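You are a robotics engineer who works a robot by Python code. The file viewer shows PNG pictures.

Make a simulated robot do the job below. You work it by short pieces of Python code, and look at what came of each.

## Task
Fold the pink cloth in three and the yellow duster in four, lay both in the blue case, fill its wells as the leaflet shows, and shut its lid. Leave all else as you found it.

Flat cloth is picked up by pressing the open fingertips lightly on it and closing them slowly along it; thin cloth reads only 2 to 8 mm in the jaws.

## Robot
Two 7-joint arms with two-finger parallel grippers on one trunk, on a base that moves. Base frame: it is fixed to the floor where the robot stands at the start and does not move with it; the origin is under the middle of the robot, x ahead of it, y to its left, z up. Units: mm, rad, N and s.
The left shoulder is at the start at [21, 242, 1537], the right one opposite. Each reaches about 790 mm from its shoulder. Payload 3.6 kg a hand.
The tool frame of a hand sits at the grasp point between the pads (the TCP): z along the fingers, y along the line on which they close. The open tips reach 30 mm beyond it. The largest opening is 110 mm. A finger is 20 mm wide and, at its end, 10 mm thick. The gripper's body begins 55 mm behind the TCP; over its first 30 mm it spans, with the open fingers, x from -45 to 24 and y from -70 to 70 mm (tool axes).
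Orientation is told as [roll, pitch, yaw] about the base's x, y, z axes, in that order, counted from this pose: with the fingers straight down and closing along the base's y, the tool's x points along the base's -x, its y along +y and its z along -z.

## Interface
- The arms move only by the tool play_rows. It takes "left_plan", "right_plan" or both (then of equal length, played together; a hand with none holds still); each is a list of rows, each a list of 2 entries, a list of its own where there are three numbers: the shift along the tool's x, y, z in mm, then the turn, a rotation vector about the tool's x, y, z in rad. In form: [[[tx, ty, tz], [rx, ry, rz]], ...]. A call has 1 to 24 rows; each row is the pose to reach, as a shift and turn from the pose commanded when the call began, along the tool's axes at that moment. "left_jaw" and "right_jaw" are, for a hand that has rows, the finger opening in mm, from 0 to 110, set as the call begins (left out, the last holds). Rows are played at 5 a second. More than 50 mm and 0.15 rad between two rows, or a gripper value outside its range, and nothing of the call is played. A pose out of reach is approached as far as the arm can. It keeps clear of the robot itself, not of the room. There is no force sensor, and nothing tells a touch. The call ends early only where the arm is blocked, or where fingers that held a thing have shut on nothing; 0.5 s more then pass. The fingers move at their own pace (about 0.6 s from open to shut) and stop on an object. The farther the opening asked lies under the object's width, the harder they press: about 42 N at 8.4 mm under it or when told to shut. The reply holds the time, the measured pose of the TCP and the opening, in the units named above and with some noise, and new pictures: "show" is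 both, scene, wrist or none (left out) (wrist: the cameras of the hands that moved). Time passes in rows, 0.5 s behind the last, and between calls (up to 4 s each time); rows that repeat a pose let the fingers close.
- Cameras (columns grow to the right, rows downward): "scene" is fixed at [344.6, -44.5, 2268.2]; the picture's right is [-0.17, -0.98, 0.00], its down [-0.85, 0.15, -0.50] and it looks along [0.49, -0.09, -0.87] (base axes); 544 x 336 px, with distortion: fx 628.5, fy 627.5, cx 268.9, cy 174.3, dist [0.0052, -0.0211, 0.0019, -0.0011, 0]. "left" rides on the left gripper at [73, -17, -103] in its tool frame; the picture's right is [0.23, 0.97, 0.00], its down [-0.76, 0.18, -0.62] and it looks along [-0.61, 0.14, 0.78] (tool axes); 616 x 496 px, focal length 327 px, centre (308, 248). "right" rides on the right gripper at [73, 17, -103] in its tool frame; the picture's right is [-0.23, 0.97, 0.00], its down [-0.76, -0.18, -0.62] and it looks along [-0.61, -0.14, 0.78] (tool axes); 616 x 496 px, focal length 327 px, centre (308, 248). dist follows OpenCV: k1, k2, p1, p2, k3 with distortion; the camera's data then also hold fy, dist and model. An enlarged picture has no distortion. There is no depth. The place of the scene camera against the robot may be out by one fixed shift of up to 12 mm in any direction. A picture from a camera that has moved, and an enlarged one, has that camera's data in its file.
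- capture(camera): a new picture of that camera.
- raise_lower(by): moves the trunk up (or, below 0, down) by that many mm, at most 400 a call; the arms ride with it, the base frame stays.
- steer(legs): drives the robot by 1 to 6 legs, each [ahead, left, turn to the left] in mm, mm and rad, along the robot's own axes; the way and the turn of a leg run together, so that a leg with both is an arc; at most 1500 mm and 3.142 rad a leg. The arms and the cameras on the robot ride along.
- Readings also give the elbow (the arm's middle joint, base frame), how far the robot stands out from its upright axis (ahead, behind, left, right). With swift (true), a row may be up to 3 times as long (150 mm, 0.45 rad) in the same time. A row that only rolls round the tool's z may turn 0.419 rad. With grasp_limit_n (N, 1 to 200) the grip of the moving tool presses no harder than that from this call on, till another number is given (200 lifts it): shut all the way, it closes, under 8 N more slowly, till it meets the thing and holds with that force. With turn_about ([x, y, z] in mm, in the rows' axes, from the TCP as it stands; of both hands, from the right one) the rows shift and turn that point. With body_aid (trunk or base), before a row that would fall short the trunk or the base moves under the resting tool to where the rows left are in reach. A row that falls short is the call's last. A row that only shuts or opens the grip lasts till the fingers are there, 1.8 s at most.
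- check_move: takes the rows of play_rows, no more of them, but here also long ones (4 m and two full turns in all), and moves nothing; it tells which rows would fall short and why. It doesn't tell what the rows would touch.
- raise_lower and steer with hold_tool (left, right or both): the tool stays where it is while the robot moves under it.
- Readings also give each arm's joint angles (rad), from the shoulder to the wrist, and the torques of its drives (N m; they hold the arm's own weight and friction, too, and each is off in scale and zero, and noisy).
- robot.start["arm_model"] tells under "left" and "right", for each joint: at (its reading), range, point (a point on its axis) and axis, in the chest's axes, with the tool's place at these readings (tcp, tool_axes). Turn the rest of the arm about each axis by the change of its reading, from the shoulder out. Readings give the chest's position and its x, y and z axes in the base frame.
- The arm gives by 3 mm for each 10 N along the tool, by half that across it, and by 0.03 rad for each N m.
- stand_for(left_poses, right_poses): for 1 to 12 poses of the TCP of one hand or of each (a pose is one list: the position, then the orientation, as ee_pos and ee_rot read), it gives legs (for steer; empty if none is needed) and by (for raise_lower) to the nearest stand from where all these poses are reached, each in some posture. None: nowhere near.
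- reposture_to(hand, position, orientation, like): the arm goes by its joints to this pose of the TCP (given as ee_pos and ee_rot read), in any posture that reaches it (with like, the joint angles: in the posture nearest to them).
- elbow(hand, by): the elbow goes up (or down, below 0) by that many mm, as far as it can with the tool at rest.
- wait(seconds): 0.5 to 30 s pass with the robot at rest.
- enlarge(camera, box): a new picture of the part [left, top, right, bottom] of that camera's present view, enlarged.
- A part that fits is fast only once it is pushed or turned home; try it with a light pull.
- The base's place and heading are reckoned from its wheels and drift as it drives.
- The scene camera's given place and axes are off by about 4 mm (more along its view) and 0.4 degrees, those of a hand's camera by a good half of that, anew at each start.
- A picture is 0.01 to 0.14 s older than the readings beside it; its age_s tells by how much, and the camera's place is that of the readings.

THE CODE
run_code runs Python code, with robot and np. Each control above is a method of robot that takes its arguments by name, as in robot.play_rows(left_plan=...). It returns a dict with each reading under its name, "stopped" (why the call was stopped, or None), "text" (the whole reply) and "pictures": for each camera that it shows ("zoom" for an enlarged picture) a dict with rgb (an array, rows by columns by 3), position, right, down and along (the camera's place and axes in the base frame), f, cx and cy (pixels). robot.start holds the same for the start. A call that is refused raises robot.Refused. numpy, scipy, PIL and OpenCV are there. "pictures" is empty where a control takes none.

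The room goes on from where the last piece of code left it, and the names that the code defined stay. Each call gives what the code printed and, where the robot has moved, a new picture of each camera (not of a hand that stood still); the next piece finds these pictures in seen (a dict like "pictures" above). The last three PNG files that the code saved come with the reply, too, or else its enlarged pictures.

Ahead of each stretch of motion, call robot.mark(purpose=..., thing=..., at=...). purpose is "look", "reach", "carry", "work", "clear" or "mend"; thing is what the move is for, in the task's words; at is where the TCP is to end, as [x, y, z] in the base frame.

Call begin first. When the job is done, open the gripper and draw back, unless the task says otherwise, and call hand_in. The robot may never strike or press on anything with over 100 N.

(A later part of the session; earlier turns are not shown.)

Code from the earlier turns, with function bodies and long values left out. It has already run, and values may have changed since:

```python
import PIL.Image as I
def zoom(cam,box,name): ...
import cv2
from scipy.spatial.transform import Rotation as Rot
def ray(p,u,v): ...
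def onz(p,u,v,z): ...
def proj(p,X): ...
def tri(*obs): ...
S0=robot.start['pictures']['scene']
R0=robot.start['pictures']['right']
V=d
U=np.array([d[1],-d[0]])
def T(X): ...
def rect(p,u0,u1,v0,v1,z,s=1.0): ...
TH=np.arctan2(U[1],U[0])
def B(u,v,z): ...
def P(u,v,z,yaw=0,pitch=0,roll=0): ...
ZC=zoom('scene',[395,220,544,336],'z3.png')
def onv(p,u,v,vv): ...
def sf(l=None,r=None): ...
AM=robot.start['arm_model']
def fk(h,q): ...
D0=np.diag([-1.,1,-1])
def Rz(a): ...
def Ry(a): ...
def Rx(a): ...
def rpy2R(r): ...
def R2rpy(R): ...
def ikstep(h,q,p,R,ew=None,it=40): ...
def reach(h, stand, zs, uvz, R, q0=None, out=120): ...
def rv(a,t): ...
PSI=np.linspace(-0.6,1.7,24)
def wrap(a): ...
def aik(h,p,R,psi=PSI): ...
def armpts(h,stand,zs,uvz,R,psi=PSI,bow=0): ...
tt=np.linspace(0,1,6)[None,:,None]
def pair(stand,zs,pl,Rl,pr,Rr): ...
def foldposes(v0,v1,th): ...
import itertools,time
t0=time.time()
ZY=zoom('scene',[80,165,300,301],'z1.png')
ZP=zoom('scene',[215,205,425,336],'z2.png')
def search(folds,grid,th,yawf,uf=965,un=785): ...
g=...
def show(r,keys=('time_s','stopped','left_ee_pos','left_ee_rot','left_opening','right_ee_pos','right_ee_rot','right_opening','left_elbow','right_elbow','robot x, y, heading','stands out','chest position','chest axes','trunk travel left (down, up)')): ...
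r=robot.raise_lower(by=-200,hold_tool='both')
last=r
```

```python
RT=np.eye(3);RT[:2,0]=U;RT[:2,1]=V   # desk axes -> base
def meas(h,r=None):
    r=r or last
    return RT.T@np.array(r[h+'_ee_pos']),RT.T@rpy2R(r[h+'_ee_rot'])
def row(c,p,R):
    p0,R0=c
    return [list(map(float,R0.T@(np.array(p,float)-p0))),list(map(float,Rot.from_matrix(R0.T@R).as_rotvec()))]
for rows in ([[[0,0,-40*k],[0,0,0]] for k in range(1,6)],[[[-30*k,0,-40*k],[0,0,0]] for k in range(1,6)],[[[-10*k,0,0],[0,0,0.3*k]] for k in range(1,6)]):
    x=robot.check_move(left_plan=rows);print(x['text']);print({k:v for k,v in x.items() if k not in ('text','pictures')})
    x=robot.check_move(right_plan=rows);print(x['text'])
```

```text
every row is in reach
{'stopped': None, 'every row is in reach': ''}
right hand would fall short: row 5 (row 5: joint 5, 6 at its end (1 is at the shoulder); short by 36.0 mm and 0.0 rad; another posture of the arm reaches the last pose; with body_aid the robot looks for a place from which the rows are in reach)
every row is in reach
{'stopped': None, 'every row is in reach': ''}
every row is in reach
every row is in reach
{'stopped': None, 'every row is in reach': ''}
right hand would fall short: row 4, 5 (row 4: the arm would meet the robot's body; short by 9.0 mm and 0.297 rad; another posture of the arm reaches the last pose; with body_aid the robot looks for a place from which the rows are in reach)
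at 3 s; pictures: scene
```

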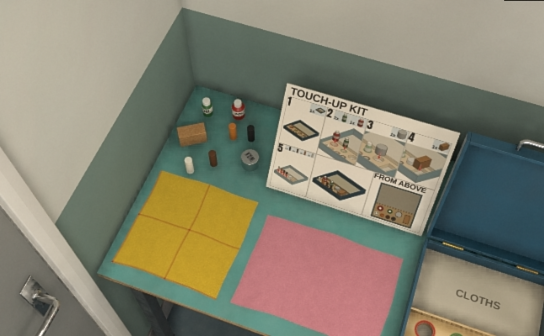

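```python
def bowf(zs): return 1.49e-9*(1650-zs)**3+0.001
def chest(stand,zs):
    b=bowf(zs);Rc=Rz(stand[2]);c=np.array([stand[0],stand[1],zs],float)+Rc@np.array([365*b,0,0])
    return c,Rc@Ry(b)
def armpts(h,stand,zs,uvz,R,psi=PSI):
    c,Rc=chest(stand,zs)
    r=aik(h,Rc.T@(np.array(uvz,float)-c),Rc.T@R,psi)
    if r is None: return None
    q,E,W,mg=r
    return q,E@Rc.T+c,Rc@W+c,mg
g=list(itertools.product((460,490,520,550),range(-20,201,30),(0.9,0.75,0.6,0.45,0.3),(1160,1200,1240,1280)))
print(search([(400,180),(62,280)],g,0.4,(np.pi/2,np.pi/2),uf=965,un=785))
for zs in (1200,1240,1280):
    print(zs,search([(400,180),(62,280)],[x for x in g if x[3]==zs and x[0]<=520],0.4,(np.pi/2,np.pi/2),uf=965,un=785))
st=(520,70,0.6);zs=1220
for v0,v1 in [(400,180),(62,280)]:
  for (v,z),ro in foldposes(v0,v1,0.4):
    for h,u,b in (('left',785,1),('right',965,0)):
        a=armpts(h,st,zs,(u,v,z),Rx(ro)@Rz(np.pi/2)@D0,np.array([0.4,0.8]))
        if a is None: print(h,v,None);continue
        print(h,v,a[0][b,0],a[0][b,1],a[1][1].round())
```

```text
[(0.18, 520, 40, 0.6, 1160), (0.16, 550, 40, 0.75, 1200), (0.16, 550, 10, 0.75, 1200), (0.14, 550, 10, 0.75, 1160), (0.13, 550, 70, 0.6, 1240)]
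1200 [(0.13, 520, 70, 0.6, 1200), (0.09, 520, 100, 0.45, 1200), (0.09, 520, 40, 0.75, 1200), (0.07, 520, 160, 0.3, 1200), (0.05, 490, 160, 0.3, 1200)]
1240 [(0.07, 520, 130, 0.45, 1240), (0.05, 520, 100, 0.6, 1240), (0.02, 520, 10, 0.9, 1240), (-0.0, 520, 70, 0.75, 1240), (-0.02, 520, 190, 0.3, 1240)]
1280 [(0.0, 520, 40, 0.9, 1280), (-0.04, 520, 160, 0.45, 1280), (-0.05, 520, 130, 0.6, 1280), (-0.05, 520, 100, 0.75, 1280), (-0.07, 520, 70, 0.9, 1280)]
left 400 [ 0.37  0.12 -0.51  1.78  1.24 -2.52  2.53] [ 0.56  0.36 -0.82  1.78  1.4  -2.28  2.67] [506. 462. 956.]
right 400 [ 1.06 -0.36 -0.49  0.46  2.81  1.72  2.19] [ 1.11 -0.29 -0.86  0.46 -3.07  1.67  2.29] [ 857.  142. 1074.]
left 290.0 [ 0.41 -0.13 -0.79  2.    1.46 -3.14 -3.03] [ 0.66  0.08 -1.02  2.    1.97 -3.14 -2.57] [580. 403. 958.]
right 290.0 [ 0.67  0.02 -0.48  1.66  2.51  2.54  1.76] [ 0.84  0.25 -0.78  1.66  3.07  2.24  2.25] [ 921.  -17. 1000.]
left 180 [ 0.27 -0.27 -1.11  1.61  1.16 -3.11 -2.81] [ 0.53 -0.17 -1.34  1.61  1.64 -3.14 -2.44] [587. 310. 944.]
right 180 [ 0.24  0.29 -0.3   1.92  3.05  1.95  1.98] [ 0.39  0.57 -0.61  1.92 -2.91  1.67  2.38] [ 875. -167.  963.]
left 62 [ 0.26 -0.35 -1.18  1.5   0.92 -2.41  3.1 ] [ 0.52 -0.28 -1.4   1.5   1.22 -2.32 -2.96] [599. 278. 952.]
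right 62 [ 0.14  0.34 -0.2   2.01  2.51  2.52  1.51] [ 0.26  0.65 -0.49  2.01  3.01  2.21  2.05] [ 859. -205.  967.]
left 171.0 [ 0.38 -0.19 -0.89  1.96  1.91 -3.14 -2.63] [ 0.65 -0.02 -1.1   1.96  1.88 -2.7  -2.71] [594. 375. 957.]
right 171.0 [ 0.59  0.1  -0.44  1.82  1.8   3.14  1.07] [ 0.76  0.36 -0.74  1.82  2.29  3.14  1.47] [922. -58. 992.]
left 280 [ 0.34  0.08 -0.6   1.82  1.57 -2.45  2.72] [ 0.55  0.3  -0.9   1.82  1.61 -2.06  2.71] [515. 444. 948.]
right 280 [ 0.83 -0.2  -0.54  0.95  2.01  2.72  1.51] [ 0.94 -0.07 -0.89  0.95  2.55  2.6   1.82] [ 882.   78. 1021.]
at 3 s; pictures: none, as the robot has not moved
```

```python
np.set_printoptions(precision=3,suppress=True)
def chestof(r):
    return np.array(r['chest position']),np.array(r['chest axes']).T
c,Rc=chestof(last)
for h in ('left','right'):
    p=Rc.T@(np.array(last[h+'_ee_pos'])-c);R=Rc.T@rpy2R(last[h+'_ee_rot'])
    print(h,fk(h,last[h+'_joint angles'])[0]-p)
    q,ep,er,pts=ikstep(h,AM[h]['at'],p,R)
    print(q,last[h+'_joint angles'])
np.set_printoptions(precision=2,suppress=True)
def pair(stand,zs,pl,Rl,pr,Rr,br=(1,1),ret=False):
    A=armpts('left',stand,zs,pl,Rl);Bq=armpts('right',stand,zs,pr,Rr)
    if A is None or Bq is None: return -9
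    def mm(a,b):
        m=a[3][b].copy();q=a[0][b]
        m=np.minimum(m,(2.75-np.abs(q[:,5])));m=np.minimum(m,q[:,3]-0.35)
        return np.minimum(np.minimum(m,(690-a[1][:,1])/300),(a[1][:,2]-850)/200)
    ml=mm(A,br[0]);mr=mm(Bq,br[1])
    def ch(a,p,R):
        f=a[1][:,None,:]*(1-tt)+a[2]*tt
        hd=np.array([p-R[:,2]*k for k in (130,70)]+[p+R@np.array([60,0,-103])])
        return np.concatenate([f,np.tile(hd,(len(f),1,1))],1)
    a=ch(A,np.array(pl),Rl);b=ch(Bq,np.array(pr),Rr)
    d=np.linalg.norm(a[:,None,:,None]-b[None,:,None,:],axis=-1).min((2,3))
    m=np.minimum(np.minimum(ml[:,None],mr[None,:]),(d-115)/150)
    if ret:
        i,j=np.unravel_index(m.argmax(),m.shape);return m.max(),PSI[i],PSI[j]
    return m.max()
g=list(itertools.product((490,520,550),range(-60,261,40),(0.9,0.75,0.6,0.45,0.3),(1200,1240,1280)))
for f in [(62,280),(400,180)]:
  for th in (0,0.35):
    print(f,th,search([f],g,th,(-np.pi/2,np.pi/2),uf=960,un=790))
```

```text
left [-0.399 -0.107  0.378]
[ 0.073 -0.069  0.055  1.878  0.909 -2.489  0.903] [0.072, -0.077, 0.061, 1.881, 0.901, -2.489, 0.895]
right [-0.495  0.138  0.212]
[ 0.102 -0.006  0.003  1.845  2.163  2.471  2.174] [0.101, 0.003, -0.005, 1.847, 2.169, 2.475, 2.183]
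(62, 280) 0 [(0.37, 550, -60, 0.75, 1240), (0.37, 550, -60, 0.75, 1200), (0.37, 520, -20, 0.6, 1200), (0.36, 550, -20, 0.6, 1240), (0.36, 550, -20, 0.6, 1200)]
(62, 280) 0.35 [(0.31, 550, 20, 0.6, 1200), (0.3, 550, -20, 0.75, 1200), (0.28, 550, -60, 0.9, 1200), (0.26, 520, 20, 0.6, 1200), (0.24, 550, -20, 0.75, 1240)]
(400, 180) 0 [(0.37, 550, 60, 0.75, 1240), (0.37, 550, 60, 0.75, 1200), (0.37, 550, -20, 0.9, 1200), (0.36, 550, 100, 0.6, 1200), (0.36, 550, 20, 0.9, 1240)]
(400, 180) 0.35 [(0.3, 550, 20, 0.75, 1200), (0.29, 550, -20, 0.9, 1200), (0.24, 550, 60, 0.75, 1240), (0.24, 550, 60, 0.6, 1200), (0.24, 520, 20, 0.75, 1200)]
at 3 s; pictures: none, as the robot has not moved
```

```python
from scipy.spatial.transform import Slerp
def dense(wps,step=25,astep=0.1):
    out=[]
    for (p0,Ra),(p1,Rb) in zip(wps[:-1],wps[1:]):
        p0=np.array(p0,float);p1=np.array(p1,float);w=Rot.from_matrix(Ra.T@Rb).as_rotvec()
        n=int(max(1,np.ceil(np.linalg.norm(p1-p0)/step),np.ceil(np.linalg.norm(w)/astep)))
        for k in range(1,n+1): out.append((p0+(p1-p0)*k/n,Ra@Rot.from_rotvec(w*k/n).as_matrix()))
    return out
def simpath(h,ch,q,path):
    c,Rc=ch;rg=np.array(AM[h]['range']);Q=[];E=[];W=[];er=[]
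    for p,R in path:
        q,ep,e2,pts=ikstep(h,q,Rc.T@(p-c),Rc.T@R,it=4)
        Q.append(q);E.append(Rc@pts[3]+c);W.append(Rc@pts[5]+c);er.append(ep+100*e2)
    Q=np.array(Q);mg=np.minimum(Q-rg[:,0],rg[:,1]-Q)
    return dict(Q=Q,E=np.array(E),W=np.array(W),err=np.array(er),mg=mg)
def seq(u,yaw,th=0.35):
    R=lambda ro: Rx(ro)@Rz(yaw)@D0
    w=[((u,62,900),R(0)),((u,62,810),R(0)),((u,120,890),R(-0.05)),((u,171,910),R(-th*.4)),((u,230,890),R(-th*.7)),((u,280,825),R(-th)),((u,320,870),R(-th/2)),((u,400,870),R(0)),((u,400,810),R(0)),((u,340,890),R(0.05)),((u,290,910),R(th*.4)),((u,230,890),R(th*.7)),((u,180,825),R(th)),((u,140,880),R(th/2))]
    return dense(w,step=200,astep=1) and dense(w,step=30)
st=(540,20,0.68);zs=1200
for h,u,yaw in (('left',790,-np.pi/2),('left',790,np.pi/2),('right',960,np.pi/2),('right',960,-np.pi/2)):
  path=seq(u,yaw)
  for b in (0,1):
    for psi in (0.6,0.9,1.2):
        a=armpts(h,st,zs,*path[0],np.array([psi]))
        s=simpath(h,chest(st,zs),a[0][b,0],path)
        if s['err'].max()<3: print(h,round(yaw,1),b,psi,'err',s['err'].max().round(1),'mg',s['mg'].min(0),'Ez',s['E'][:,2].min().round(),s['E'][0].round(),s['E'][-1].round())
```

```text
left -1.6 1 1.2 err 0.0 mg [1.67 0.19 0.96 0.46 0.78 0.11 2.27] Ez 920.0 [661. 309. 981.] [ 665.  361. 1006.]
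right 1.6 1 0.9 err 0.0 mg [1.4  0.06 1.47 0.28 0.65 0.05 1.59] Ez 901.0 [ 945. -214.  973.] [ 898. -137.  924.]
right 1.6 1 1.2 err 0.0 mg [1.67 0.09 1.31 0.28 0.75 0.37 1.74] Ez 954.0 [ 993. -224. 1032.] [ 977. -172.  992.]
right -1.6 1 0.9 err 0.0 mg [1.4  0.06 1.47 0.28 0.65 0.05 0.1 ] Ez 901.0 [ 945. -214.  973.] [ 899. -137.  924.]
right -1.6 1 1.2 err 0.0 mg [1.67 0.09 1.31 0.28 0.75 0.37 0.12] Ez 954.0 [ 993. -224. 1032.] [ 977. -172.  992.]
at 3 s; pictures: none, as the robot has not moved
```

```python
for z in (820,835):
    print(z,[T(onz(ZC,*uv,z)).round() for uv in ((252,75),(465,143),(172,55),(542,172))])
def onvv(p,u,v,vv): return T(onv(p,u,v,vv)).round()
print('lid left top',onvv(S0,468,133,10),onvv(S0,461,140,10),'leaflet top',onvv(S0,287,83,449),onvv(S0,459,132,26))
def clear2(sl,sr,pl,pr):
    out=[]
    for i in range(len(pl)):
        def ch(s,p,R): return np.vstack([s['E'][i]*(1-tt[0])+s['W'][i]*tt[0],[p-R[:,2]*k for k in (130,70)],[p+R@np.array([60,0,-103])]])
        a=ch(sl,*pl[i]);b=ch(sr,*pr[i]);out.append(np.linalg.norm(a[:,None]-b[None],axis=-1).min())
    return min(out)
for st,zs in (((540,20,0.68),1200),((540,20,0.68),1230),((540,50,0.6),1220),((520,40,0.6),1200),((540,80,0.55),1220)):
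  print(st,zs)
  pl=seq(785,-np.pi/2,0);pr=seq(965,np.pi/2,0)
  for psl,psr in ((0.8,0.8),(1.0,1.0)):
    sl=simpath('left',chest(st,zs),armpts('left',st,zs,*pl[0],np.array([psl]))[0][1,0],pl)
    sr=simpath('right',chest(st,zs),armpts('right',st,zs,*pr[0],np.array([psr]))[0][1,0],pr)
    print(' ',psl,'err',sl['err'].max().round(),sr['err'].max().round(),sl['mg'].min(0),sr['mg'].min(0),sr['E'][:,0].max().round(),sr['E'][:,2].min().round(),'clear',round(clear2(sl,sr,pl,pr)))
```

```text
820 [array([1064.,  -55.,  820.]), array([1069., -238.,  820.]), array([1057.,   14.,  820.]), array([1067., -304.,  820.])]
835 [array([1056.,  -53.,  835.]), array([1062., -234.,  835.]), array([1049.,   16.,  835.]), array([1060., -299.,  835.])]
lid left top [1242.   10. 1045.] [1296.   10.  937.] leaflet top [1207.  449. 1067.] [1271.   26.  999.]
(540, 20, 0.68) 1200
  0.8 err 26.0 18.0 [1.41 0.14 1.17 0.45 0.73 0.02 2.27] [1.33 0.03 1.78 0.29 0.75 0.02 1.65] 975.0 906.0 clear 164
  1.0 err 26.0 1.0 [1.55 0.19 1.14 0.45 0.73 0.02 2.31] [1.5  0.05 1.67 0.29 0.85 0.02 1.74] 993.0 917.0 clear 170
(540, 20, 0.68) 1230
  0.8 err 50.0 39.0 [1.48 0.19 1.22 0.52 0.87 0.02 2.14] [1.35 0.05 1.8  0.34 0.95 0.02 1.84] 946.0 939.0 clear 165
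  1.0 err 12.0 34.0 [1.48 0.22 1.11 0.52 0.89 0.02 2.25] [1.49 0.07 1.67 0.34 1.02 0.22 1.93] 972.0 957.0 clear 170
(540, 50, 0.6) 1220
  0.8 err 117.0 38.0 [1.41 0.16 1.2  0.41 0.81 0.02 2.26] [1.35 0.02 1.79 0.18 0.88 0.02 1.81] 944.0 927.0 clear 160
  1.0 err 117.0 19.0 [1.41 0.18 1.1  0.41 0.81 0.02 2.28] [1.51 0.02 1.66 0.22 0.96 0.17 1.92] 966.0 945.0 clear 170
(520, 40, 0.6) 1200
  0.8 err 19.0 27.0 [1.48 0.12 1.22 0.45 0.74 0.02 2.26] [1.41 0.02 1.78 0.23 0.78 0.02 1.78] 945.0 912.0 clear 160
  1.0 err 15.0 11.0 [1.54 0.16 1.16 0.45 0.74 0.02 2.26] [1.58 0.02 1.66 0.27 0.88 0.07 1.89] 964.0 927.0 clear 167
(540, 80, 0.55) 1220
  0.8 err 155.0 9.0 [1.34 0.12 1.18 0.37 0.81 0.02 2.17] [1.33 0.07 1.78 0.33 0.87 0.02 1.85] 937.0 924.0 clear 154
  1.0 err 38.0 0.0 [1.36 0.14 1.08 0.37 0.81 0.02 2.24] [1.48 0.1  1.65 0.33 0.95 0.14 1.95] 957.0 940.0 clear 169
at 3 s; pictures: none, as the robot has not moved
```

```python
def seq(u,yaw,t):
    R=lambda ro: Rx(ro*t)@Rz(yaw)@D0
    w=[((u,60,880),R(.7)),((u,60,810),R(0)),((u,110,865),R(.6)),((u,171,890),R(1)),((u,230,870),R(.7)),((u,282,825),R(.2)),((u,320,860),R(.5)),((u,402,860),R(.3)),((u,402,810),R(0)),((u,350,865),R(.6)),((u,290,890),R(1)),((u,230,870),R(.7)),((u,180,825),R(.2)),((u,140,880),R(1))]
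    return dense(w,step=30)
for st,zs in (((540,20,0.68),1220),((540,40,0.65),1220),((540,40,0.65),1240)):
  print(st,zs)
  pl=seq(785,-np.pi/2,-0.25);pr=seq(965,np.pi/2,0.25)
  for psl,psr in ((0.8,0.9),(1.0,1.1)):
    sl=simpath('left',chest(st,zs),armpts('left',st,zs,*pl[0],np.array([psl]))[0][1,0],pl)
    sr=simpath('right',chest(st,zs),armpts('right',st,zs,*pr[0],np.array([psr]))[0][1,0],pr)
    print(' ',psl,'err',sl['err'].max().round(),sr['err'].max().round(),sl['mg'].min(0),sr['mg'].min(0),sr['E'][:,0].max().round(),sr['E'][:,2].min().round(),'clear',round(clear2(sl,sr,pl,pr)))
```

```text
(540, 20, 0.68) 1220
  0.8 err 0.0 29.0 [1.57 0.23 1.17 0.53 0.92 0.15 2.3 ] [1.46 0.07 1.7  0.32 1.33 0.59 2.26] 933.0 958.0 clear 175
  1.0 err 0.0 28.0 [1.8  0.24 1.06 0.53 1.   0.52 2.36] [1.61 0.08 1.59 0.32 1.34 0.74 2.25] 965.0 981.0 clear 175
(540, 40, 0.65) 1220
  0.8 err 0.0 4.0 [1.59 0.2  1.15 0.51 0.95 0.2  2.39] [1.43 0.02 1.7  0.19 1.33 0.59 2.28] 925.0 957.0 clear 169
  1.0 err 0.0 2.0 [1.8  0.21 1.04 0.51 1.02 0.54 2.45] [1.58 0.02 1.59 0.2  1.34 0.74 2.26] 957.0 981.0 clear 168
(540, 40, 0.65) 1240
  0.8 err 0.0 34.0 [1.64 0.21 1.13 0.56 1.08 0.43 2.33] [1.41 0.05 1.69 0.26 1.41 0.69 2.37] 914.0 975.0 clear 173
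  1.0 err 0.0 32.0 [1.79 0.22 1.02 0.56 1.11 0.65 2.38] [1.55 0.06 1.58 0.26 1.41 0.82 2.34] 947.0 996.0 clear 173
at 3 s; pictures: none, as the robot has not moved
```

```python
ST1=(545,45,0.65);ZS1=1215
def standnow(r=None):
    s=(r or last)['robot x, y, heading'];t=T(np.array([s[0],s[1],0.]));return (t[0],t[1],s[2]-TH)
def xfer(p,R,sa,sb,dz=0):
    Q=Rz(sb[2]-sa[2]);return Q@(np.array(p,float)-[sa[0],sa[1],0])+[sb[0],sb[1],dz],Q@R
def solve_now(h,p,R,psi,b=1):
    c,Rc=chestof(last);r=aik(h,Rc.T@(RT@p-c),Rc.T@RT@R,np.array([psi]));return r[0][b,0]
def repost(h,p,R,q):
    global last
    last=robot.reposture_to(hand=h,position=list(map(float,RT@p)),orientation=list(map(float,R2rpy(RT@R))),like=list(map(float,q)))
    print(h,last['stopped'],last[h+'_joint angles'],meas(h)[0],T(np.array(last[h+'_elbow'])))
HL=((785,100,920),Rx(-0.3)@Rz(-np.pi/2)@D0);HR=((965,100,920),Rx(0.1)@Rz(np.pi/2)@D0)
dz=last['chest position'][2]-ZS1
tg={}
for h,H,psi in (('left',HL,1.0),('right',HR,1.05)):
    p,R=xfer(*H,ST1,standnow(),dz);q=solve_now(h,p,R,psi);tg[h]=(p,R,q)
    print(h,RT@p,q,armpts(h,ST1,ZS1,*H,np.array([psi]))[0][1,0])
for h in ('right','left'):
    robot.mark(purpose='reach',thing='pink cloth',at=list(map(float,RT@tg[h][0])))
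    repost(h,*tg[h])
print(last['text'])
```

```text
left [ 226.05 -101.94 1094.7 ] [ 0.78 -0.01 -1.27  1.91  1.77 -2.22  0.23] [ 0.78 -0.04 -1.29  2.    1.78 -2.35  0.38]
right [ 369.45 -210.73 1094.7 ] [ 0.66  0.78 -0.8   2.12  1.82 -2.23  0.87] [ 0.66  0.82 -0.75  2.26  1.84 -2.28  0.97]
right None [0.66, 0.784, -0.801, 2.112, 1.819, -2.217, 0.86] [ 426.11   14.93 1094.4 ] [ 393.07 -282.74 1211.9 ]
left None [0.834, 0.007, -1.321, 1.913, 1.763, -2.131, 0.211] [ 246.36   31.66 1093.7 ] [ 107.97  320.39 1179.  ]
time_s: 11.7
left_ee_pos: [226.3, -102.4, 1093.7]
left_ee_rot: [0.003, -0.3, -2.225]
left_opening: 110.0
left_joint angles: [0.834, 0.007, -1.321, 1.913, 1.763, -2.131, 0.211]
left_joint torques: [9.39, -5.8, 5.59, 3.94, 0.26, 0.32, 0.0]
left_elbow: [260.1, 216.0, 1179.0]
right_ee_pos: [369.7, -211.2, 1094.3]
right_ee_rot: [0.005, -0.101, 0.918]
right_opening: 110.0
right_joint angles: [0.663, 0.785, -0.801, 2.115, 1.822, -2.217, 0.864]
right_joint torques: [10.69, 3.14, 5.42, 3.44, 0.05, 0.12, -0.04]
right_elbow: [186.1, -447.0, 1211.9]
trunk travel left (down, up): [-503.0, 260.0]
robot x, y, heading: [1.6, -0.7, 0.001]
stands out: [430.0, 310.0, 300.0, 520.0]
chest position: [10.0, -0.1, 1389.5]
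chest axes: [[0.9996, 0.0, -0.027], [0.0, 1.0, 0.0001], [0.027, -0.0001, 0.9996]]
at 12 s; pictures: scene, right, left
```

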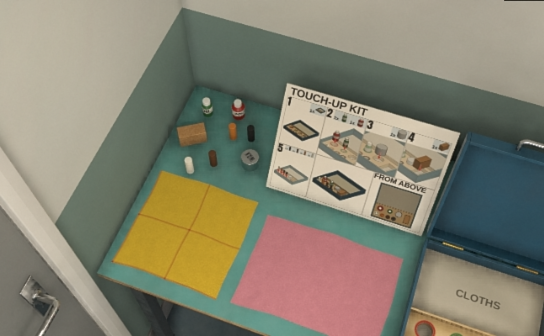

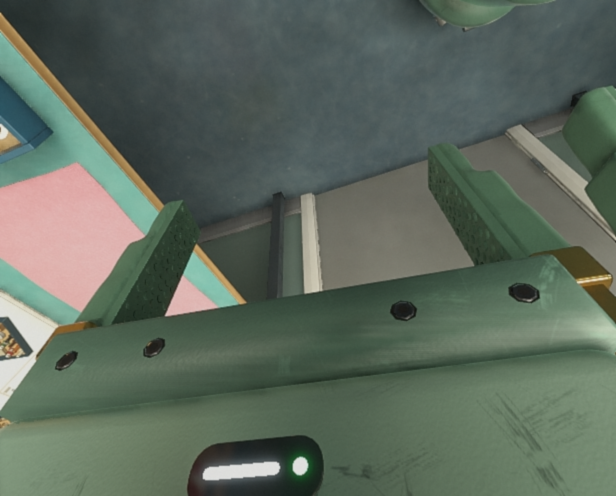

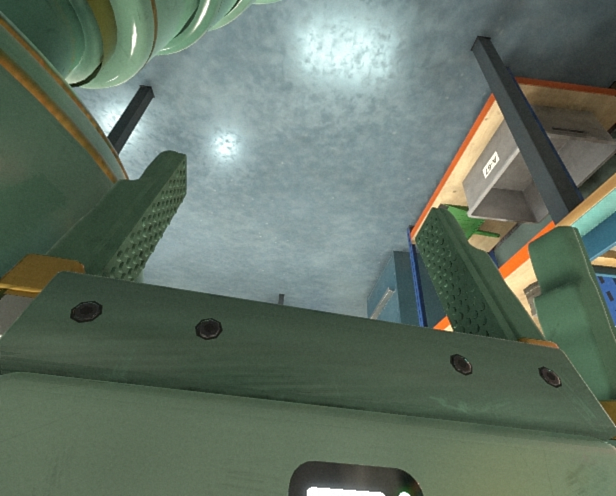

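```python
R1=seen['right'];L1=seen['left']
ZR1=zoom('right',[0,90,160,219],'z1.png')
print({k:v for k,v in ZR1.items() if k!='rgb'})
print('pink corner',tri((R0,286.5,289),(R1,77,163)))
print('leg foot',T(onz(L1,483,40,0)),T(onz(R0,200,98,0)))
for z in (0,100,200): print('shelf',z,T(onz(L1,492,95,z)),T(onz(L1,412,232,z)),T(onz(R0,175,128,z)))
print('other leg',T(onz(L1,146,90,0)),T(onz(L1,281,296,0)))
```

```text
{'position': array([ 304.8, -266.4, 1188.9]), 'right': array([-0.64,  0.77,  0.03]), 'down': array([0.57, 0.44, 0.7 ]), 'along': array([ 0.52,  0.46, -0.72]), 'f': 1258.3, 'cx': 1184.2, 'cy': 607.5, 'age_s': 0.042}
pink corner (array([ 660.03, -351.41,  795.62]), [1.1, 1.1])
leg foot [ 777.78 -288.19    0.  ] [ 764.02 -297.86    0.  ]
shelf 0 [ 908.42 -453.49    0.  ] [  933.55 -1279.21     0.  ] [ 894.11 -370.61   -0.  ]
shelf 100 [ 851.3  -403.49  100.  ] [  874.29 -1158.68   100.  ] [ 848.92 -342.35  100.  ]
shelf 200 [ 794.19 -353.49  200.  ] [  815.03 -1038.16   200.  ] [ 803.74 -314.09  200.  ]
other leg [-370.7  -636.54    0.  ] [  236.31 -2291.39     0.  ]
at 12 s; pictures: z1.png
```

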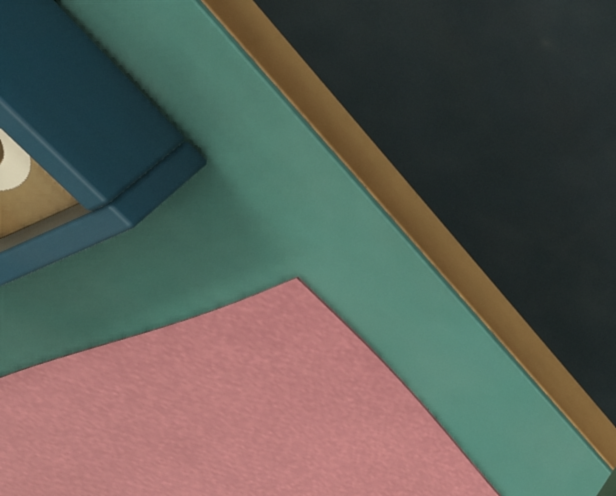

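```python
np.set_printoptions(precision=1,suppress=True)
for z in (775,785,795,805):
    print(z,'scene edge',T(onz(ZY,47,266,z)),T(onz(ZY,213,332,z)),T(onz(ZP,0,282,z)),T(onz(ZP,136,332,z)),'R edge',T(onz(ZR1,201,0,z)),T(onz(ZR1,608,472,z)),T(onz(R1,239,303,z)))
    print('   pink R1',T(onz(ZR1,298,278,z)),T(onz(ZR1,0,378,z)),'scene',T(onz(ZP,483,137,z)),T(onz(ZP,428,332,z)),T(onz(ZP,139,26,z)),T(onz(ZP,44,246,z)))
    print('   far edge R1',T(onz(R1,0,259,z)),T(onz(R1,75,308,z)),'scene',T(onz(ZP,400,108,z)),T(onz(ZP,310,74,z)))
```

```text
775 scene edge [685.  750.2 775. ] [684.9 560.7 775. ] [692.5 437.8 775. ] [695.8 299.4 775. ] R edge [716.5 -32.3 775. ] [713.2 162.4 775. ] [703.1 418.1 775. ]
   pink R1 [762.1  51.7 775. ] [898.3  47.7 775. ] scene [1005.8   49.2  775. ] [796.9  44.3 775. ] [993.6 414.7 775. ] [740.6 412.8 775. ]
   far edge R1 [1033.1  155.2  775. ] [1025.9  313.7  775. ] scene [1005.2  135.6  775. ] [1007.3  232.1  775. ]
785 scene edge [682.6 746.1 785. ] [682.4 557.9 785. ] [690.  435.8 785. ] [693.3 298.3 785. ] R edge [708.8 -33.1 785. ] [705.6 156.9 785. ] [695.8 406.4 785. ]
   pink R1 [753.3  48.8 785. ] [886.3  45.  785. ] scene [1001.1   49.8  785. ] [793.7  45.  785. ] [989.  412.9 785. ] [737.7 411.  785. ]
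   far edge R1 [1017.8  149.9  785. ] [1010.7  304.5  785. ] scene [1000.6  135.6  785. ] [1002.7  231.5  785. ]
795 scene edge [680.1 742.1 795. ] [679.9 555.1 795. ] [687.5 433.9 795. ] [690.7 297.3 795. ] R edge [701.1 -34.  795. ] [698.1 151.3 795. ] [688.4 394.7 795. ]
   pink R1 [744.5  46.  795. ] [874.2  42.2 795. ] scene [996.5  50.4 795. ] [790.5  45.6 795. ] [984.5 411.  795. ] [734.9 409.2 795. ]
   far edge R1 [1002.5  144.5  795. ] [995.6 295.3 795. ] scene [996.  135.7 795. ] [998.1 230.9 795. ]
805 scene edge [677.6 738.  805. ] [677.5 552.3 805. ] [685.  431.9 805. ] [688.2 296.2 805. ] R edge [693.5 -34.8 805. ] [690.5 145.8 805. ] [681.1 383.  805. ]
   pink R1 [735.8  43.1 805. ] [862.1  39.4 805. ] scene [991.9  51.  805. ] [787.2  46.3 805. ] [980.  409.2 805. ] [732.  407.4 805. ]
   far edge R1 [987.2 139.1 805. ] [980.4 286.1 805. ] scene [991.4 135.7 805. ] [993.5 230.3 805. ]
at 12 s; pictures: none, as the robot has not moved
```

```python
TH=TH+0.022;U=np.array([np.cos(TH),np.sin(TH)]);V=np.array([-U[1],U[0]]);RT=np.eye(3);RT[:2,0]=U;RT[:2,1]=V
Zt=799
for n,a in dict(pFR=(ZR1,298,278),pBR=(ZP,483,137),pBL=(ZP,139,26),pFL=(ZP,44,246),yFL=(ZY,82,237),yFR=(ZY,334,327),yBR=(ZY,438,92),yBL=(ZY,202,14),e1=(ZY,47,266),e2=(ZP,136,332),e3=(ZR1,201,0),caseFL=(ZR1,207,161)).items(): print(n,T(onz(*a,Zt)))
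robot.mark(purpose='reach',thing='pink cloth',at=[370,-211,940])
last=robot.raise_lower(by=-155);print(last['text'])
```

```text
pFR [741.8  28.5 799. ]
pBR [995.6  28.8 799. ]
pBL [991.5 388.6 799. ]
pFL [742.6 392.3 799. ]
yFL [735.5 706.7 799. ]
yFR [737.3 428.8 799. ]
yBR [1017.2  425.2  799. ]
yBL [1016.9  704.3  799. ]
e1 [695.2 725.3 799. ]
e2 [696.1 281.6 799. ]
e3 [697.2 -49.7 799. ]
caseFL [735.8 -12.9 799. ]
time_s: 14.1
left_ee_pos: [225.8, -102.4, 940.6]
left_ee_rot: [0.004, -0.297, -2.223]
left_opening: 110.0
left_joint angles: [1.382, 0.005, -1.726, 1.986, 1.735, -1.497, 0.209]
left_joint torques: [10.43, -2.45, 6.74, 1.9, 0.0, 0.21, 0.04]
left_elbow: [356.0, 215.1, 1137.2]
right_ee_pos: [369.1, -210.8, 939.9]
right_ee_rot: [0.004, -0.101, 0.918]
right_opening: 110.0
right_joint angles: [1.063, 0.974, -1.244, 2.231, 1.745, -1.841, 0.855]
right_joint torques: [10.46, 2.87, 5.76, 2.28, -0.07, 0.21, -0.04]
right_elbow: [225.9, -484.1, 1125.8]
trunk travel left (down, up): [-348.0, 415.0]
robot x, y, heading: [1.6, -0.7, 0.001]
stands out: [430.0, 310.0, 300.0, 550.0]
chest position: [38.5, 0.1, 1234.8]
chest axes: [[0.9942, 0.0, -0.1076], [0.0, 1.0, 0.0001], [0.1076, -0.0001, 0.9942]]
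at 14 s; pictures: scene, right, left
```

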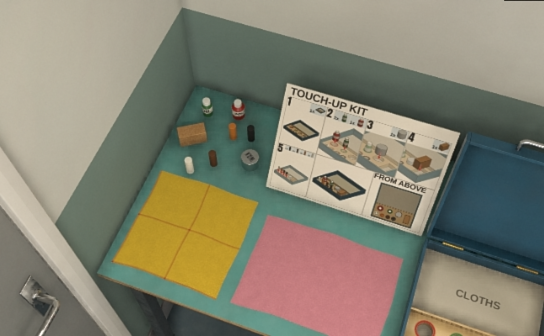

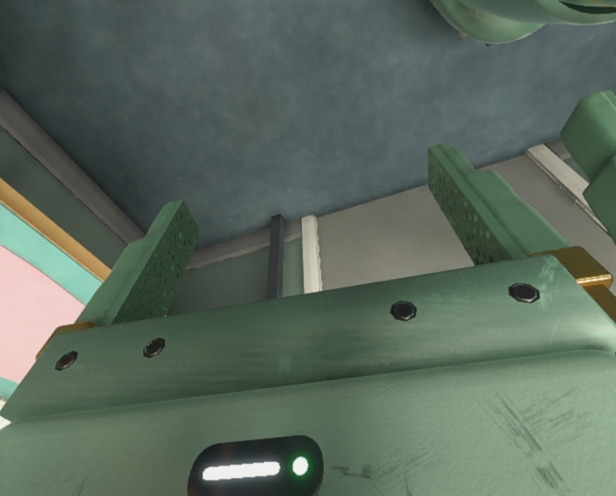

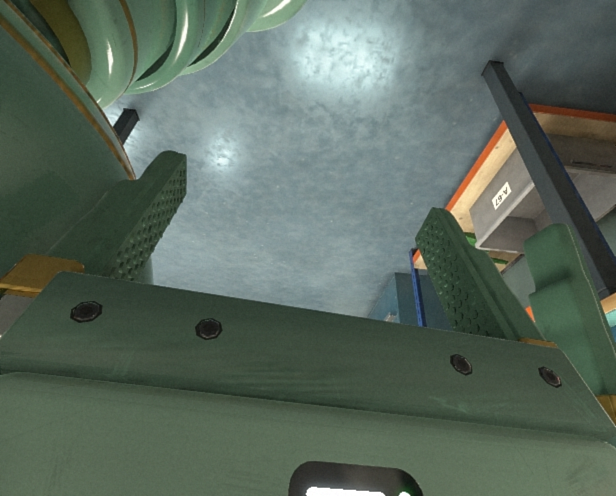

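```python
L2=seen['left'];R2=seen['right']
def ony(p,u,v,y):
    o,d=ray(p,u,v);return o+d*(y-o[1])/d[1]
print(L2['position'],R2['position'])
for uv in ((0,25),(60,85),(100,115),(130,175),(105,105),(160,72),(210,48),(260,30),(303,5),(150,250)):
    print('L',uv,[ony(L2,*uv,y) for y in (0,-40,-80)])
for uv in ((432,5),(460,35),(495,43),(540,25),(610,22)):
    print('R',uv,[ony(R2,*uv,y) for y in (60,0,-60)])
for u in (1200,1250,1300,1350): sf([P(u,300,850)])
for u in (1200,1250,1300,1350): sf(None,[P(u,100,850)])
sf([P(785,380,830,yaw=-1.57),P(785,40,830,yaw=-1.57)],[P(960,380,830,yaw=1.57),P(960,40,830,yaw=1.57)])
```

```text
[ 272.7  -13.6 1017.9] [ 304.  -266.  1034.4]
L (0, 25) [array([-244.9,    0. ,  515.3]), array([1277.5,  -40. , 1993.5]), array([2800. ,  -80. , 3471.6])]
L (60, 85) [array([ 362.6,    0. , 1104.1]), array([ 98.2, -40. , 850.5]), array([-166.1,  -80. ,  596.9])]
L (100, 115) [array([ 320.9,    0. , 1065.4]), array([179.2, -40. , 925.8]), array([ 37.5, -80. , 786.2])]
L (130, 175) [array([ 302. ,    0. , 1043.3]), array([215.9, -40. , 968.6]), array([129.8, -80. , 893.9])]
L (105, 105) [array([ 321.8,    0. , 1068.9]), array([177.4, -40. , 918.9]), array([ 32.9, -80. , 769. ])]
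L (160, 72) [array([ 309.5,    0. , 1070.8]), array([201.2, -40. , 915.3]), array([ 92.8, -80. , 759.7])]
L (210, 48) [array([ 298.8,    0. , 1069.6]), array([222. , -40. , 917.5]), array([145.1, -80. , 765.4])]
L (260, 30) [array([ 289.4,    0. , 1066.4]), array([240.2, -40. , 923.8]), array([190.9, -80. , 781.3])]
L (303, 5) [array([ 283.1,    0. , 1067.3]), array([252.4, -40. , 921.9]), array([221.8, -80. , 776.6])]
L (150, 250) [array([ 293.5,    0. , 1031.5]), array([232.4, -40. , 991.5]), array([171.3, -80. , 951.5])]
R (432, 5) [array([198.9,  60. ,  87.2]), array([218.3,   0. , 261.5]), array([237.6, -60. , 435.8])]
R (460, 35) [array([218.4,  60. , 319.1]), array([234.2,   0. , 450.8]), array([249.9, -60. , 582.4])]
R (495, 43) [array([202.7,  60. , 436.9]), array([221.4,   0. , 546.8]), array([240. , -60. , 656.8])]
R (540, 25) [array([159.4,  60. , 490.1]), array([186. ,   0. , 590.3]), array([212.6, -60. , 690.5])]
R (610, 22) [array([132.9,  60. , 591.1]), array([164.4,   0. , 672.7]), array([195.9, -60. , 754.3])]
[[525.0, -150.0, 0.0], [0.0, 0.0, -1.047]] -100.0 -> u,v [530.3 137.1] rel head -30
[[600.0, -150.0, 0.0], [0.0, 0.0, -1.047]] -100.0 -> u,v [594.9 175.1] rel head -30
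[[675.0, 0.0, 0.0], [0.0, 0.0, -1.571]] -100.0 -> u,v [583.5 342.4] rel head -60
[[675.0, 0.0, 0.0], [0.0, 0.0, -1.571]] -100.0 -> u,v [583.5 342.4] rel head -60
[[525.0, -225.0, 0.0]] -100.0 -> u,v [568.3  72.5] rel head 30
[[600.0, -150.0, 0.0]] -100.0 -> u,v [594.9 175.1] rel head 30
[[525.0, -225.0, 0.0], [0.0, 0.0, 0.524]] -100.0 -> u,v [568.3  72.5] rel head 60
[[525.0, -225.0, 0.0], [0.0, 0.0, 0.524]] -100.0 -> u,v [568.3  72.5] rel head 60
[[525.0, -150.0, 0.0], [0.0, 0.0, -0.262]] -100.0 -> u,v [530.3 137.1] rel head 15
at 14 s; pictures: scene
```

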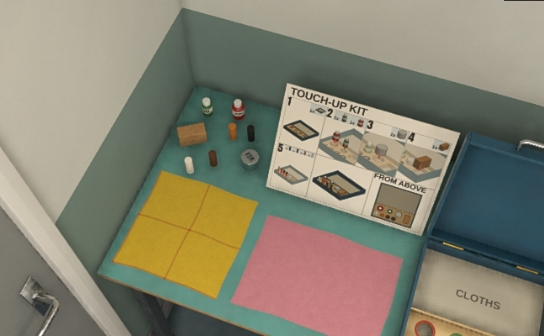

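```python
ST1=(555,25,0.65)
def wseq(u,yaw,t):
    R=lambda ro: Rx(ro*t)@Rz(yaw)@D0
    return [((u,38,880),R(.3)),((u,38,829),R(0)),((u,90,885),R(.4)),((u,150,910),R(.7)),((u,210,890),R(.5)),((u,260,845),R(.2)),((u,300,880),R(.3)),((u,380,880),R(0)),((u,380,829),R(0)),((u,330,885),R(.4)),((u,270,910),R(.7)),((u,210,890),R(.5)),((u,158,845),R(.2)),((u,120,900),R(.7))]
def chk(wl=None,wr=None,st=None):
    kw={}
    for h,w in (('left',wl),('right',wr)):
        if w is None: continue
        c=meas(h)
        kw[h+'_plan']=[row(c,*(xfer(p,R,st,standnow()) if st else (p,R))) for p,R in w]
    x=robot.check_move(**kw);print(x['text'])
for st in (ST1,(555,55,0.62),(540,55,0.6)):
    chk(wseq(795,-np.pi/2,-0.2),wseq(945,np.pi/2,0.2),st)
    chk(wseq(775,-np.pi/2,-0.2),wseq(965,np.pi/2,0.2),st)
```

```text
every row is in reach
left hand would fall short: row 1, 2, 3 (row 1: the arm would meet the robot's body; short by 39.0 mm and 0.122 rad; another posture of the arm reaches the last pose; with body_aid the robot looks for a place from which the rows are in reach)
every row is in reach
left hand would fall short: row 1, 2, 3, 4 (row 1: the arm would meet the robot's body; short by 54.0 mm and 0.14 rad; another posture of the arm reaches the last pose; with body_aid the robot looks for a place from which the rows are in reach)
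every row is in reach
every row is in reach
at 14 s; pictures: scene
```

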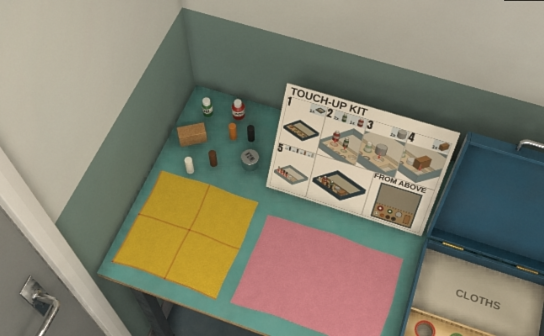

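```python
def leg(sa,sb):
    d=Rz(-sa[2])[:2,:2]@np.array([sb[0]-sa[0],sb[1]-sa[1]]);t=sb[2]-sa[2]
    if abs(t)>1e-4:
        Vm=np.array([[np.sin(t),-(1-np.cos(t))],[1-np.cos(t),np.sin(t)]])/t;d=np.linalg.solve(Vm,d)
    return [float(d[0]),float(d[1]),float(t)]
ST1=(540,52,0.6)
lg=leg(standnow(),ST1);print(lg)
robot.mark(purpose='reach',thing='pink cloth',at=B(960,85,940))
last=robot.steer(legs=[lg]);print(last['text']);print(standnow(),meas('left')[0],meas('right')[0])
```

```text
[482.228010376945, -244.91313867564756, 0.06828276767021912]
time_s: 20.2
left_ee_pos: [725.7, -314.5, 939.6]
left_ee_rot: [0.002, -0.299, -2.161]
left_opening: 110.0
left_joint angles: [1.379, 0.009, -1.726, 1.986, 1.733, -1.499, 0.208]
left_joint torques: [10.73, -2.42, 6.98, 2.29, 0.08, 0.32, 0.03]
left_elbow: [835.1, 10.0, 1135.8]
right_ee_pos: [875.4, -414.3, 939.3]
right_ee_rot: [0.004, -0.101, 0.979]
right_opening: 110.0
right_joint angles: [1.061, 0.972, -1.243, 2.229, 1.745, -1.841, 0.853]
right_joint torques: [10.56, 3.11, 5.77, 2.34, 0.01, 0.09, 0.03]
right_elbow: [749.0, -696.0, 1124.8]
trunk travel left (down, up): [-348.0, 415.0]
robot x, y, heading: [492.8, -227.1, 0.058]
stands out: [430.0, 290.0, 300.0, 550.0]
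chest position: [532.8, -224.5, 1234.4]
chest axes: [[0.9922, 0.0611, -0.1083], [-0.0614, 0.9981, -0.0001], [0.1081, 0.0067, 0.9941]]
(np.float64(539.9596624327824), np.float64(53.57063510427859), np.float64(0.5887172323297809)) [785.1  96.1 939.6] [964.7  85.8 939.3]
at 20 s; pictures: scene, right, left
```

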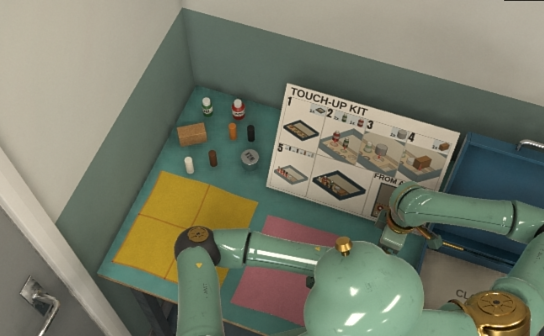

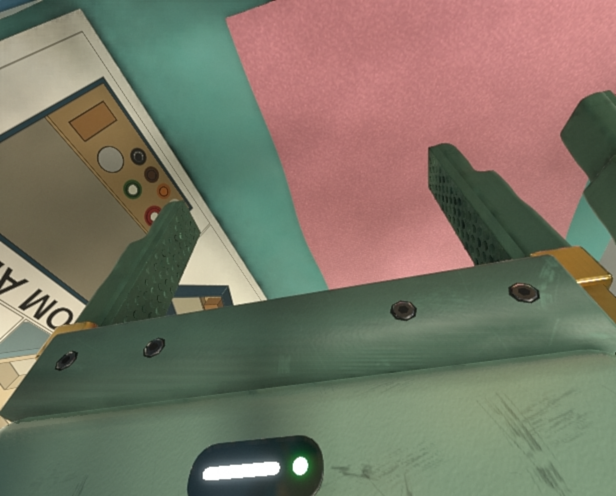

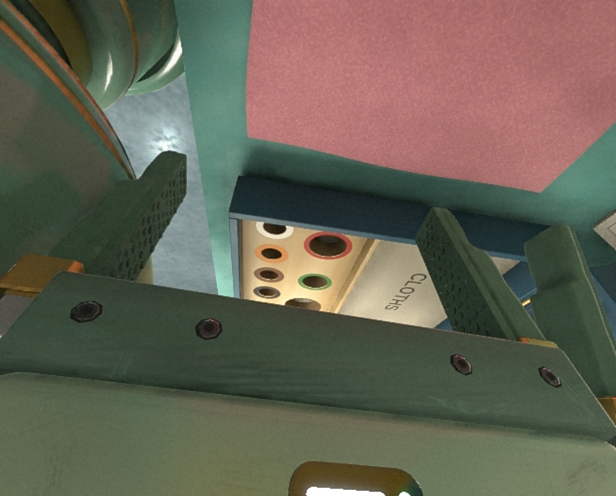

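```python
L3=seen['left'];R3=seen['right']
def crop(p,box,name,s=4):
    im=I.fromarray(p['rgb']).crop(box);im.resize((im.width*s,im.height*s),I.BICUBIC).save(name)
X,e=tri((L3,540.5,192.5),(R3,226,17));print(T(X),e)
X,e=tri((L3,592,228),(R3,81,10));print('leaflet',T(X),e)
for z in (795,799,803):
    print(z,T(onz(L3,247,137,z)),T(onz(L3,540.5,192.5,z)),T(onz(R3,226,17,z)),'edge',T(onz(L3,175,0,z)),T(onz(L3,217,290,z)),'case',T(onz(L3,238,176,z)))
ZL3=zoom('left',[215,165,395,310],'z1.png')
ZR3=zoom('right',[30,60,230,221],'z2.png')
```

```text
[990.4  25.9 805.4] [0.5, 0.5]
leaflet [1063.6   -0.6  809.8] [1.1, 1.1]
795 [737.9  21.1 795. ] [1000.6   17.3  795. ] [993.1  27.3 795. ] edge [695.3 108.  795. ] [ 694.8 -267.9  795. ] case [730.  -23.8 795. ]
799 [738.5  24.3 799. ] [996.5  20.5 799. ] [992.2  26.9 799. ] edge [696.8 109.6 799. ] [ 696.3 -259.6  799. ] case [730.8 -19.8 799. ]
803 [739.2  27.4 803. ] [992.4  23.7 803. ] [991.4  26.5 803. ] edge [698.2 111.2 803. ] [ 697.7 -251.2  803. ] case [731.6 -15.9 803. ]
at 20 s; pictures: z1.png, z2.png
```

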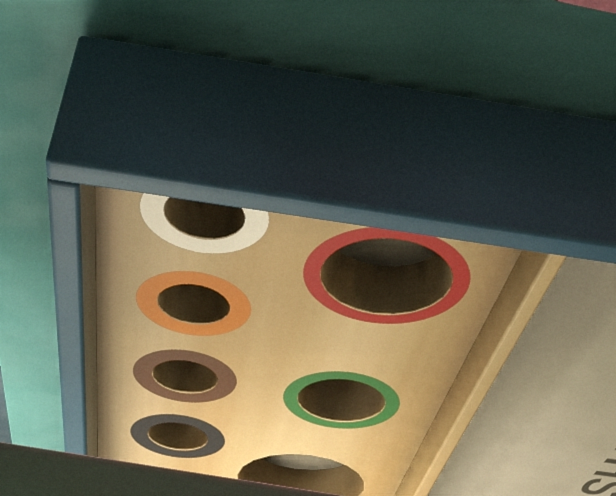

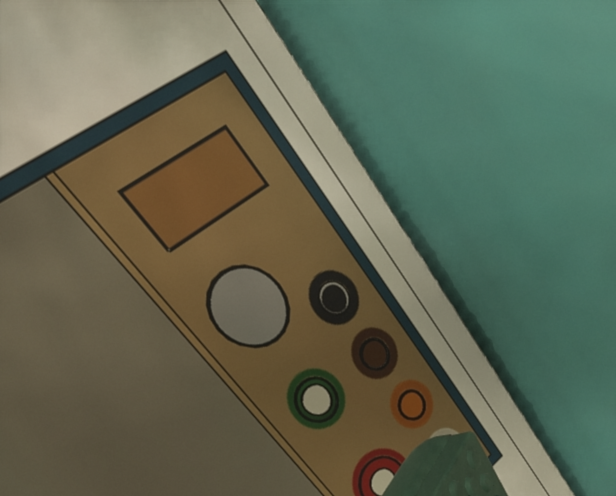

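```python
CMD={}
def sync(hs=('left','right')):
    for h in hs: CMD[h]=meas(h)
sync()
def ang(Ra,Rb): return np.linalg.norm(Rot.from_matrix(Ra.T@Rb).as_rotvec())
def mkrows(W,step=45,astep=0.14):
    """W: hand -> list of (p,R) (equal lengths). step may be a list per segment"""
    out={h:[] for h in W};cur={h:CMD[h] for h in W};n=len(next(iter(W.values())))
    for i in range(n):
        s=step[i] if isinstance(step,(list,tuple)) else step
        k=1
        for h in W:
            p,R=W[h][i];k=max(k,int(np.ceil(np.linalg.norm(np.array(p)-cur[h][0])/s-1e-6)),int(np.ceil(ang(cur[h][1],R)/astep-1e-6)))
        for h in W:
            p,R=W[h][i];p=np.array(p,float);p0,Ra=cur[h];w=Rot.from_matrix(Ra.T@R).as_rotvec()
            out[h]+=[(p0+(p-p0)*j/k,Ra@Rot.from_rotvec(w*j/k).as_matrix()) for j in range(1,k+1)];cur[h]=(p,R)
    return out
def status(hs=('left','right')):
    for h in hs:
        p,R=meas(h);print(h,'p',p,'dp',p-CMD[h][0],'drot(mrad)',1000*Rot.from_matrix(R@CMD[h][1].T).as_rotvec(),'open',last[h+'_opening'],'q',last[h+'_joint angles'],'elb',T(np.array(last[h+'_elbow'])))
def go(left=None,right=None,lj=None,rj=None,step=45,astep=0.14,check=True,quiet=False,**kw):
    global last
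    W={h:w for h,w in (('left',left),('right',right)) if w is not None}
    P_=mkrows(W,step,astep);n=len(next(iter(P_.values())))
    if check:
        idx=np.unique(np.linspace(0,n-1,min(n,24)).round().astype(int))
        x=robot.check_move(**{h+'_plan':[row(CMD[h],*P_[h][i]) for i in idx] for h in P_})
        if 'every row is in reach' not in x['text']:
            raise RuntimeError('CHECK n=%d: '%n+x['text'])
    nc=int(np.ceil(n/24));per=int(np.ceil(n/nc))
    for s in range(0,n,per):
        a={h+'_plan':[row(CMD[h],*w) for w in P_[h][s:s+per]] for h in P_}
        if s==0:
            if lj is not None:a['left_jaw']=float(lj)
            if rj is not None:a['right_jaw']=float(rj)
        last=robot.play_rows(**a,**kw)
        for h in P_: CMD[h]=P_[h][s:s+per][-1]
        bad=last['stopped'] or 'out of reach' in last['text'] or 'short' in last['text']
        if bad:
            print('!!',last['text']);status(P_);raise RuntimeError('stopped')
    if not quiet: print('t',last['time_s']);status(P_)
    return last
def mark(purpose,thing,p): robot.mark(purpose=purpose,thing=thing,at=[float(x) for x in RT@np.array(p,float)])
RL=Rz(-np.pi/2)@D0;RR=Rz(np.pi/2)@D0
mark('reach','pink cloth',(776,36,833))
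go(left=[((776,36,858),RL)],right=[((954,35,858),RR)],lj=50,rj=50,step=30)
print(last['left_joint torques'],last['right_joint torques'])
```

```text
t 21.6
left p [776.   36.  857.8] dp [ 0.   0.  -0.2] drot(mrad) [4.  0.  3.5] open 50.2 q [1.258, -0.361, -1.944, 1.662, 1.669, -1.693, 0.487] elb [ 739.8  316.  1107.1]
right p [953.7  34.5 857.7] dp [-0.3 -0.5 -0.3] drot(mrad) [3.  2.  3.9] open 50.0 q [0.864, 1.031, -1.309, 2.185, 1.508, -1.723, 0.684] elb [ 974.7 -250.  1102.9]
[8.26, -5.63, 6.95, 2.2, 0.04, 0.17, -0.02] [9.51, 4.88, 5.19, 3.26, 0.08, 0.04, -0.02]
at 22 s; pictures: scene, right, left
```

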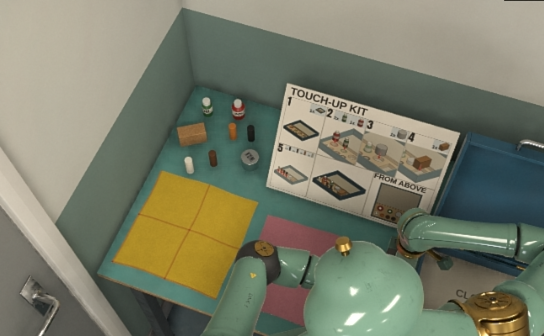

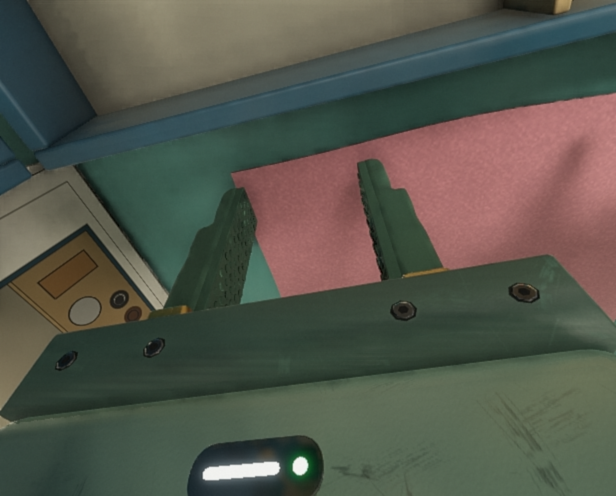

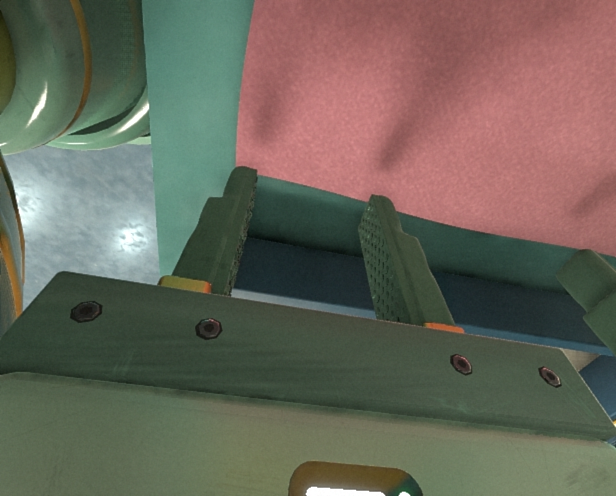

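```python
L4=seen['left'];R4=seen['right']
X,e=tri((R3,226,17),(R4,230.5,173.5));print('far corner by right cam',T(X),e)
X,e=tri((L3,540.5,192.5),(R4,230.5,173.5));print(T(X),e)
def draw(p,polys,name,s=2,box=None):
    im=cv2.resize(p['rgb'],None,fx=s,fy=s,interpolation=cv2.INTER_CUBIC).copy()
    for pts,col in polys:
        uv=np.array([(proj(p,RT@np.array(x,float))+0.5)*s-0.5 for x in pts])
        cv2.polylines(im,[(uv*16).round().astype(np.int32)],True,col,1,cv2.LINE_AA,4)
    if box: im=im[box[1]*s:box[3]*s,box[0]*s:box[2]*s]
    I.fromarray(im).save(name)
def tips(p,R,op):
    return [[p+R@np.array([x,sg*(op/2+y),30]) for x,y in ((-10,0),(10,0),(10,10),(-10,10))] for sg in (1,-1)]
for h,pic in (('left',L4),('right',R4)):
    p,R=meas(h)
    draw(pic,[(t,(255,255,0)) for t in tips(p,R,50)]+[(t,(0,255,255)) for t in tips(p*[1,1,0]+[0,0,833],R,50)],h+'.png',3,(160,100,460,300))
for z in (800,804):
    print(z,[T(onz(L4,*uv,z)) for uv in ((260,175),(320,189),(362,201),(420,218),(480,233),(540,243),(236,150),(245,60))])
    print(z,[T(onz(R4,*uv,z)) for uv in ((230.5,173.5),(300,157),(360,144),(450,118),(530,106),(610,95),(280,295))])
```

```text
far corner by right cam [991.9  26.6 801.5] [0.2, 0.2]
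[990.8  25.1 804.7] [0.1, 0.1]
800 [array([752.4,  26. , 800. ]), array([785.8,  25.3, 800. ]), array([810.8,  23.4, 800. ]), array([847.7,  20.4, 800. ]), array([887.9,  18.8, 800. ]), array([928.4,  20.6, 800. ]), array([738.6,  36.9, 800. ]), array([738.4,  78.1, 800. ])]
800 [array([992.6,  27.2, 800. ]), array([954.5,  26.5, 800. ]), array([923.7,  26.6, 800. ]), array([880.4,  23.6, 800. ]), array([844.3,  26.3, 800. ]), array([809.5,  29.4, 800. ]), array([992.7, 122.7, 800. ])]
804 [array([752.6,  28. , 804. ]), array([785.1,  27.3, 804. ]), array([809.5,  25.5, 804. ]), array([845.5,  22.6, 804. ]), array([884.7,  21. , 804. ]), array([924.2,  22.7, 804. ]), array([739.1,  38.6, 804. ]), array([739. ,  78.8, 804. ])]
804 [array([991.2,  25.5, 804. ]), array([954.1,  24.9, 804. ]), array([924.,  25., 804.]), array([881.8,  22. , 804. ]), array([846.6,  24.7, 804. ]), array([812.7,  27.7, 804. ]), array([991.3, 118.7, 804. ])]
at 22 s; pictures: left.png, right.png
```

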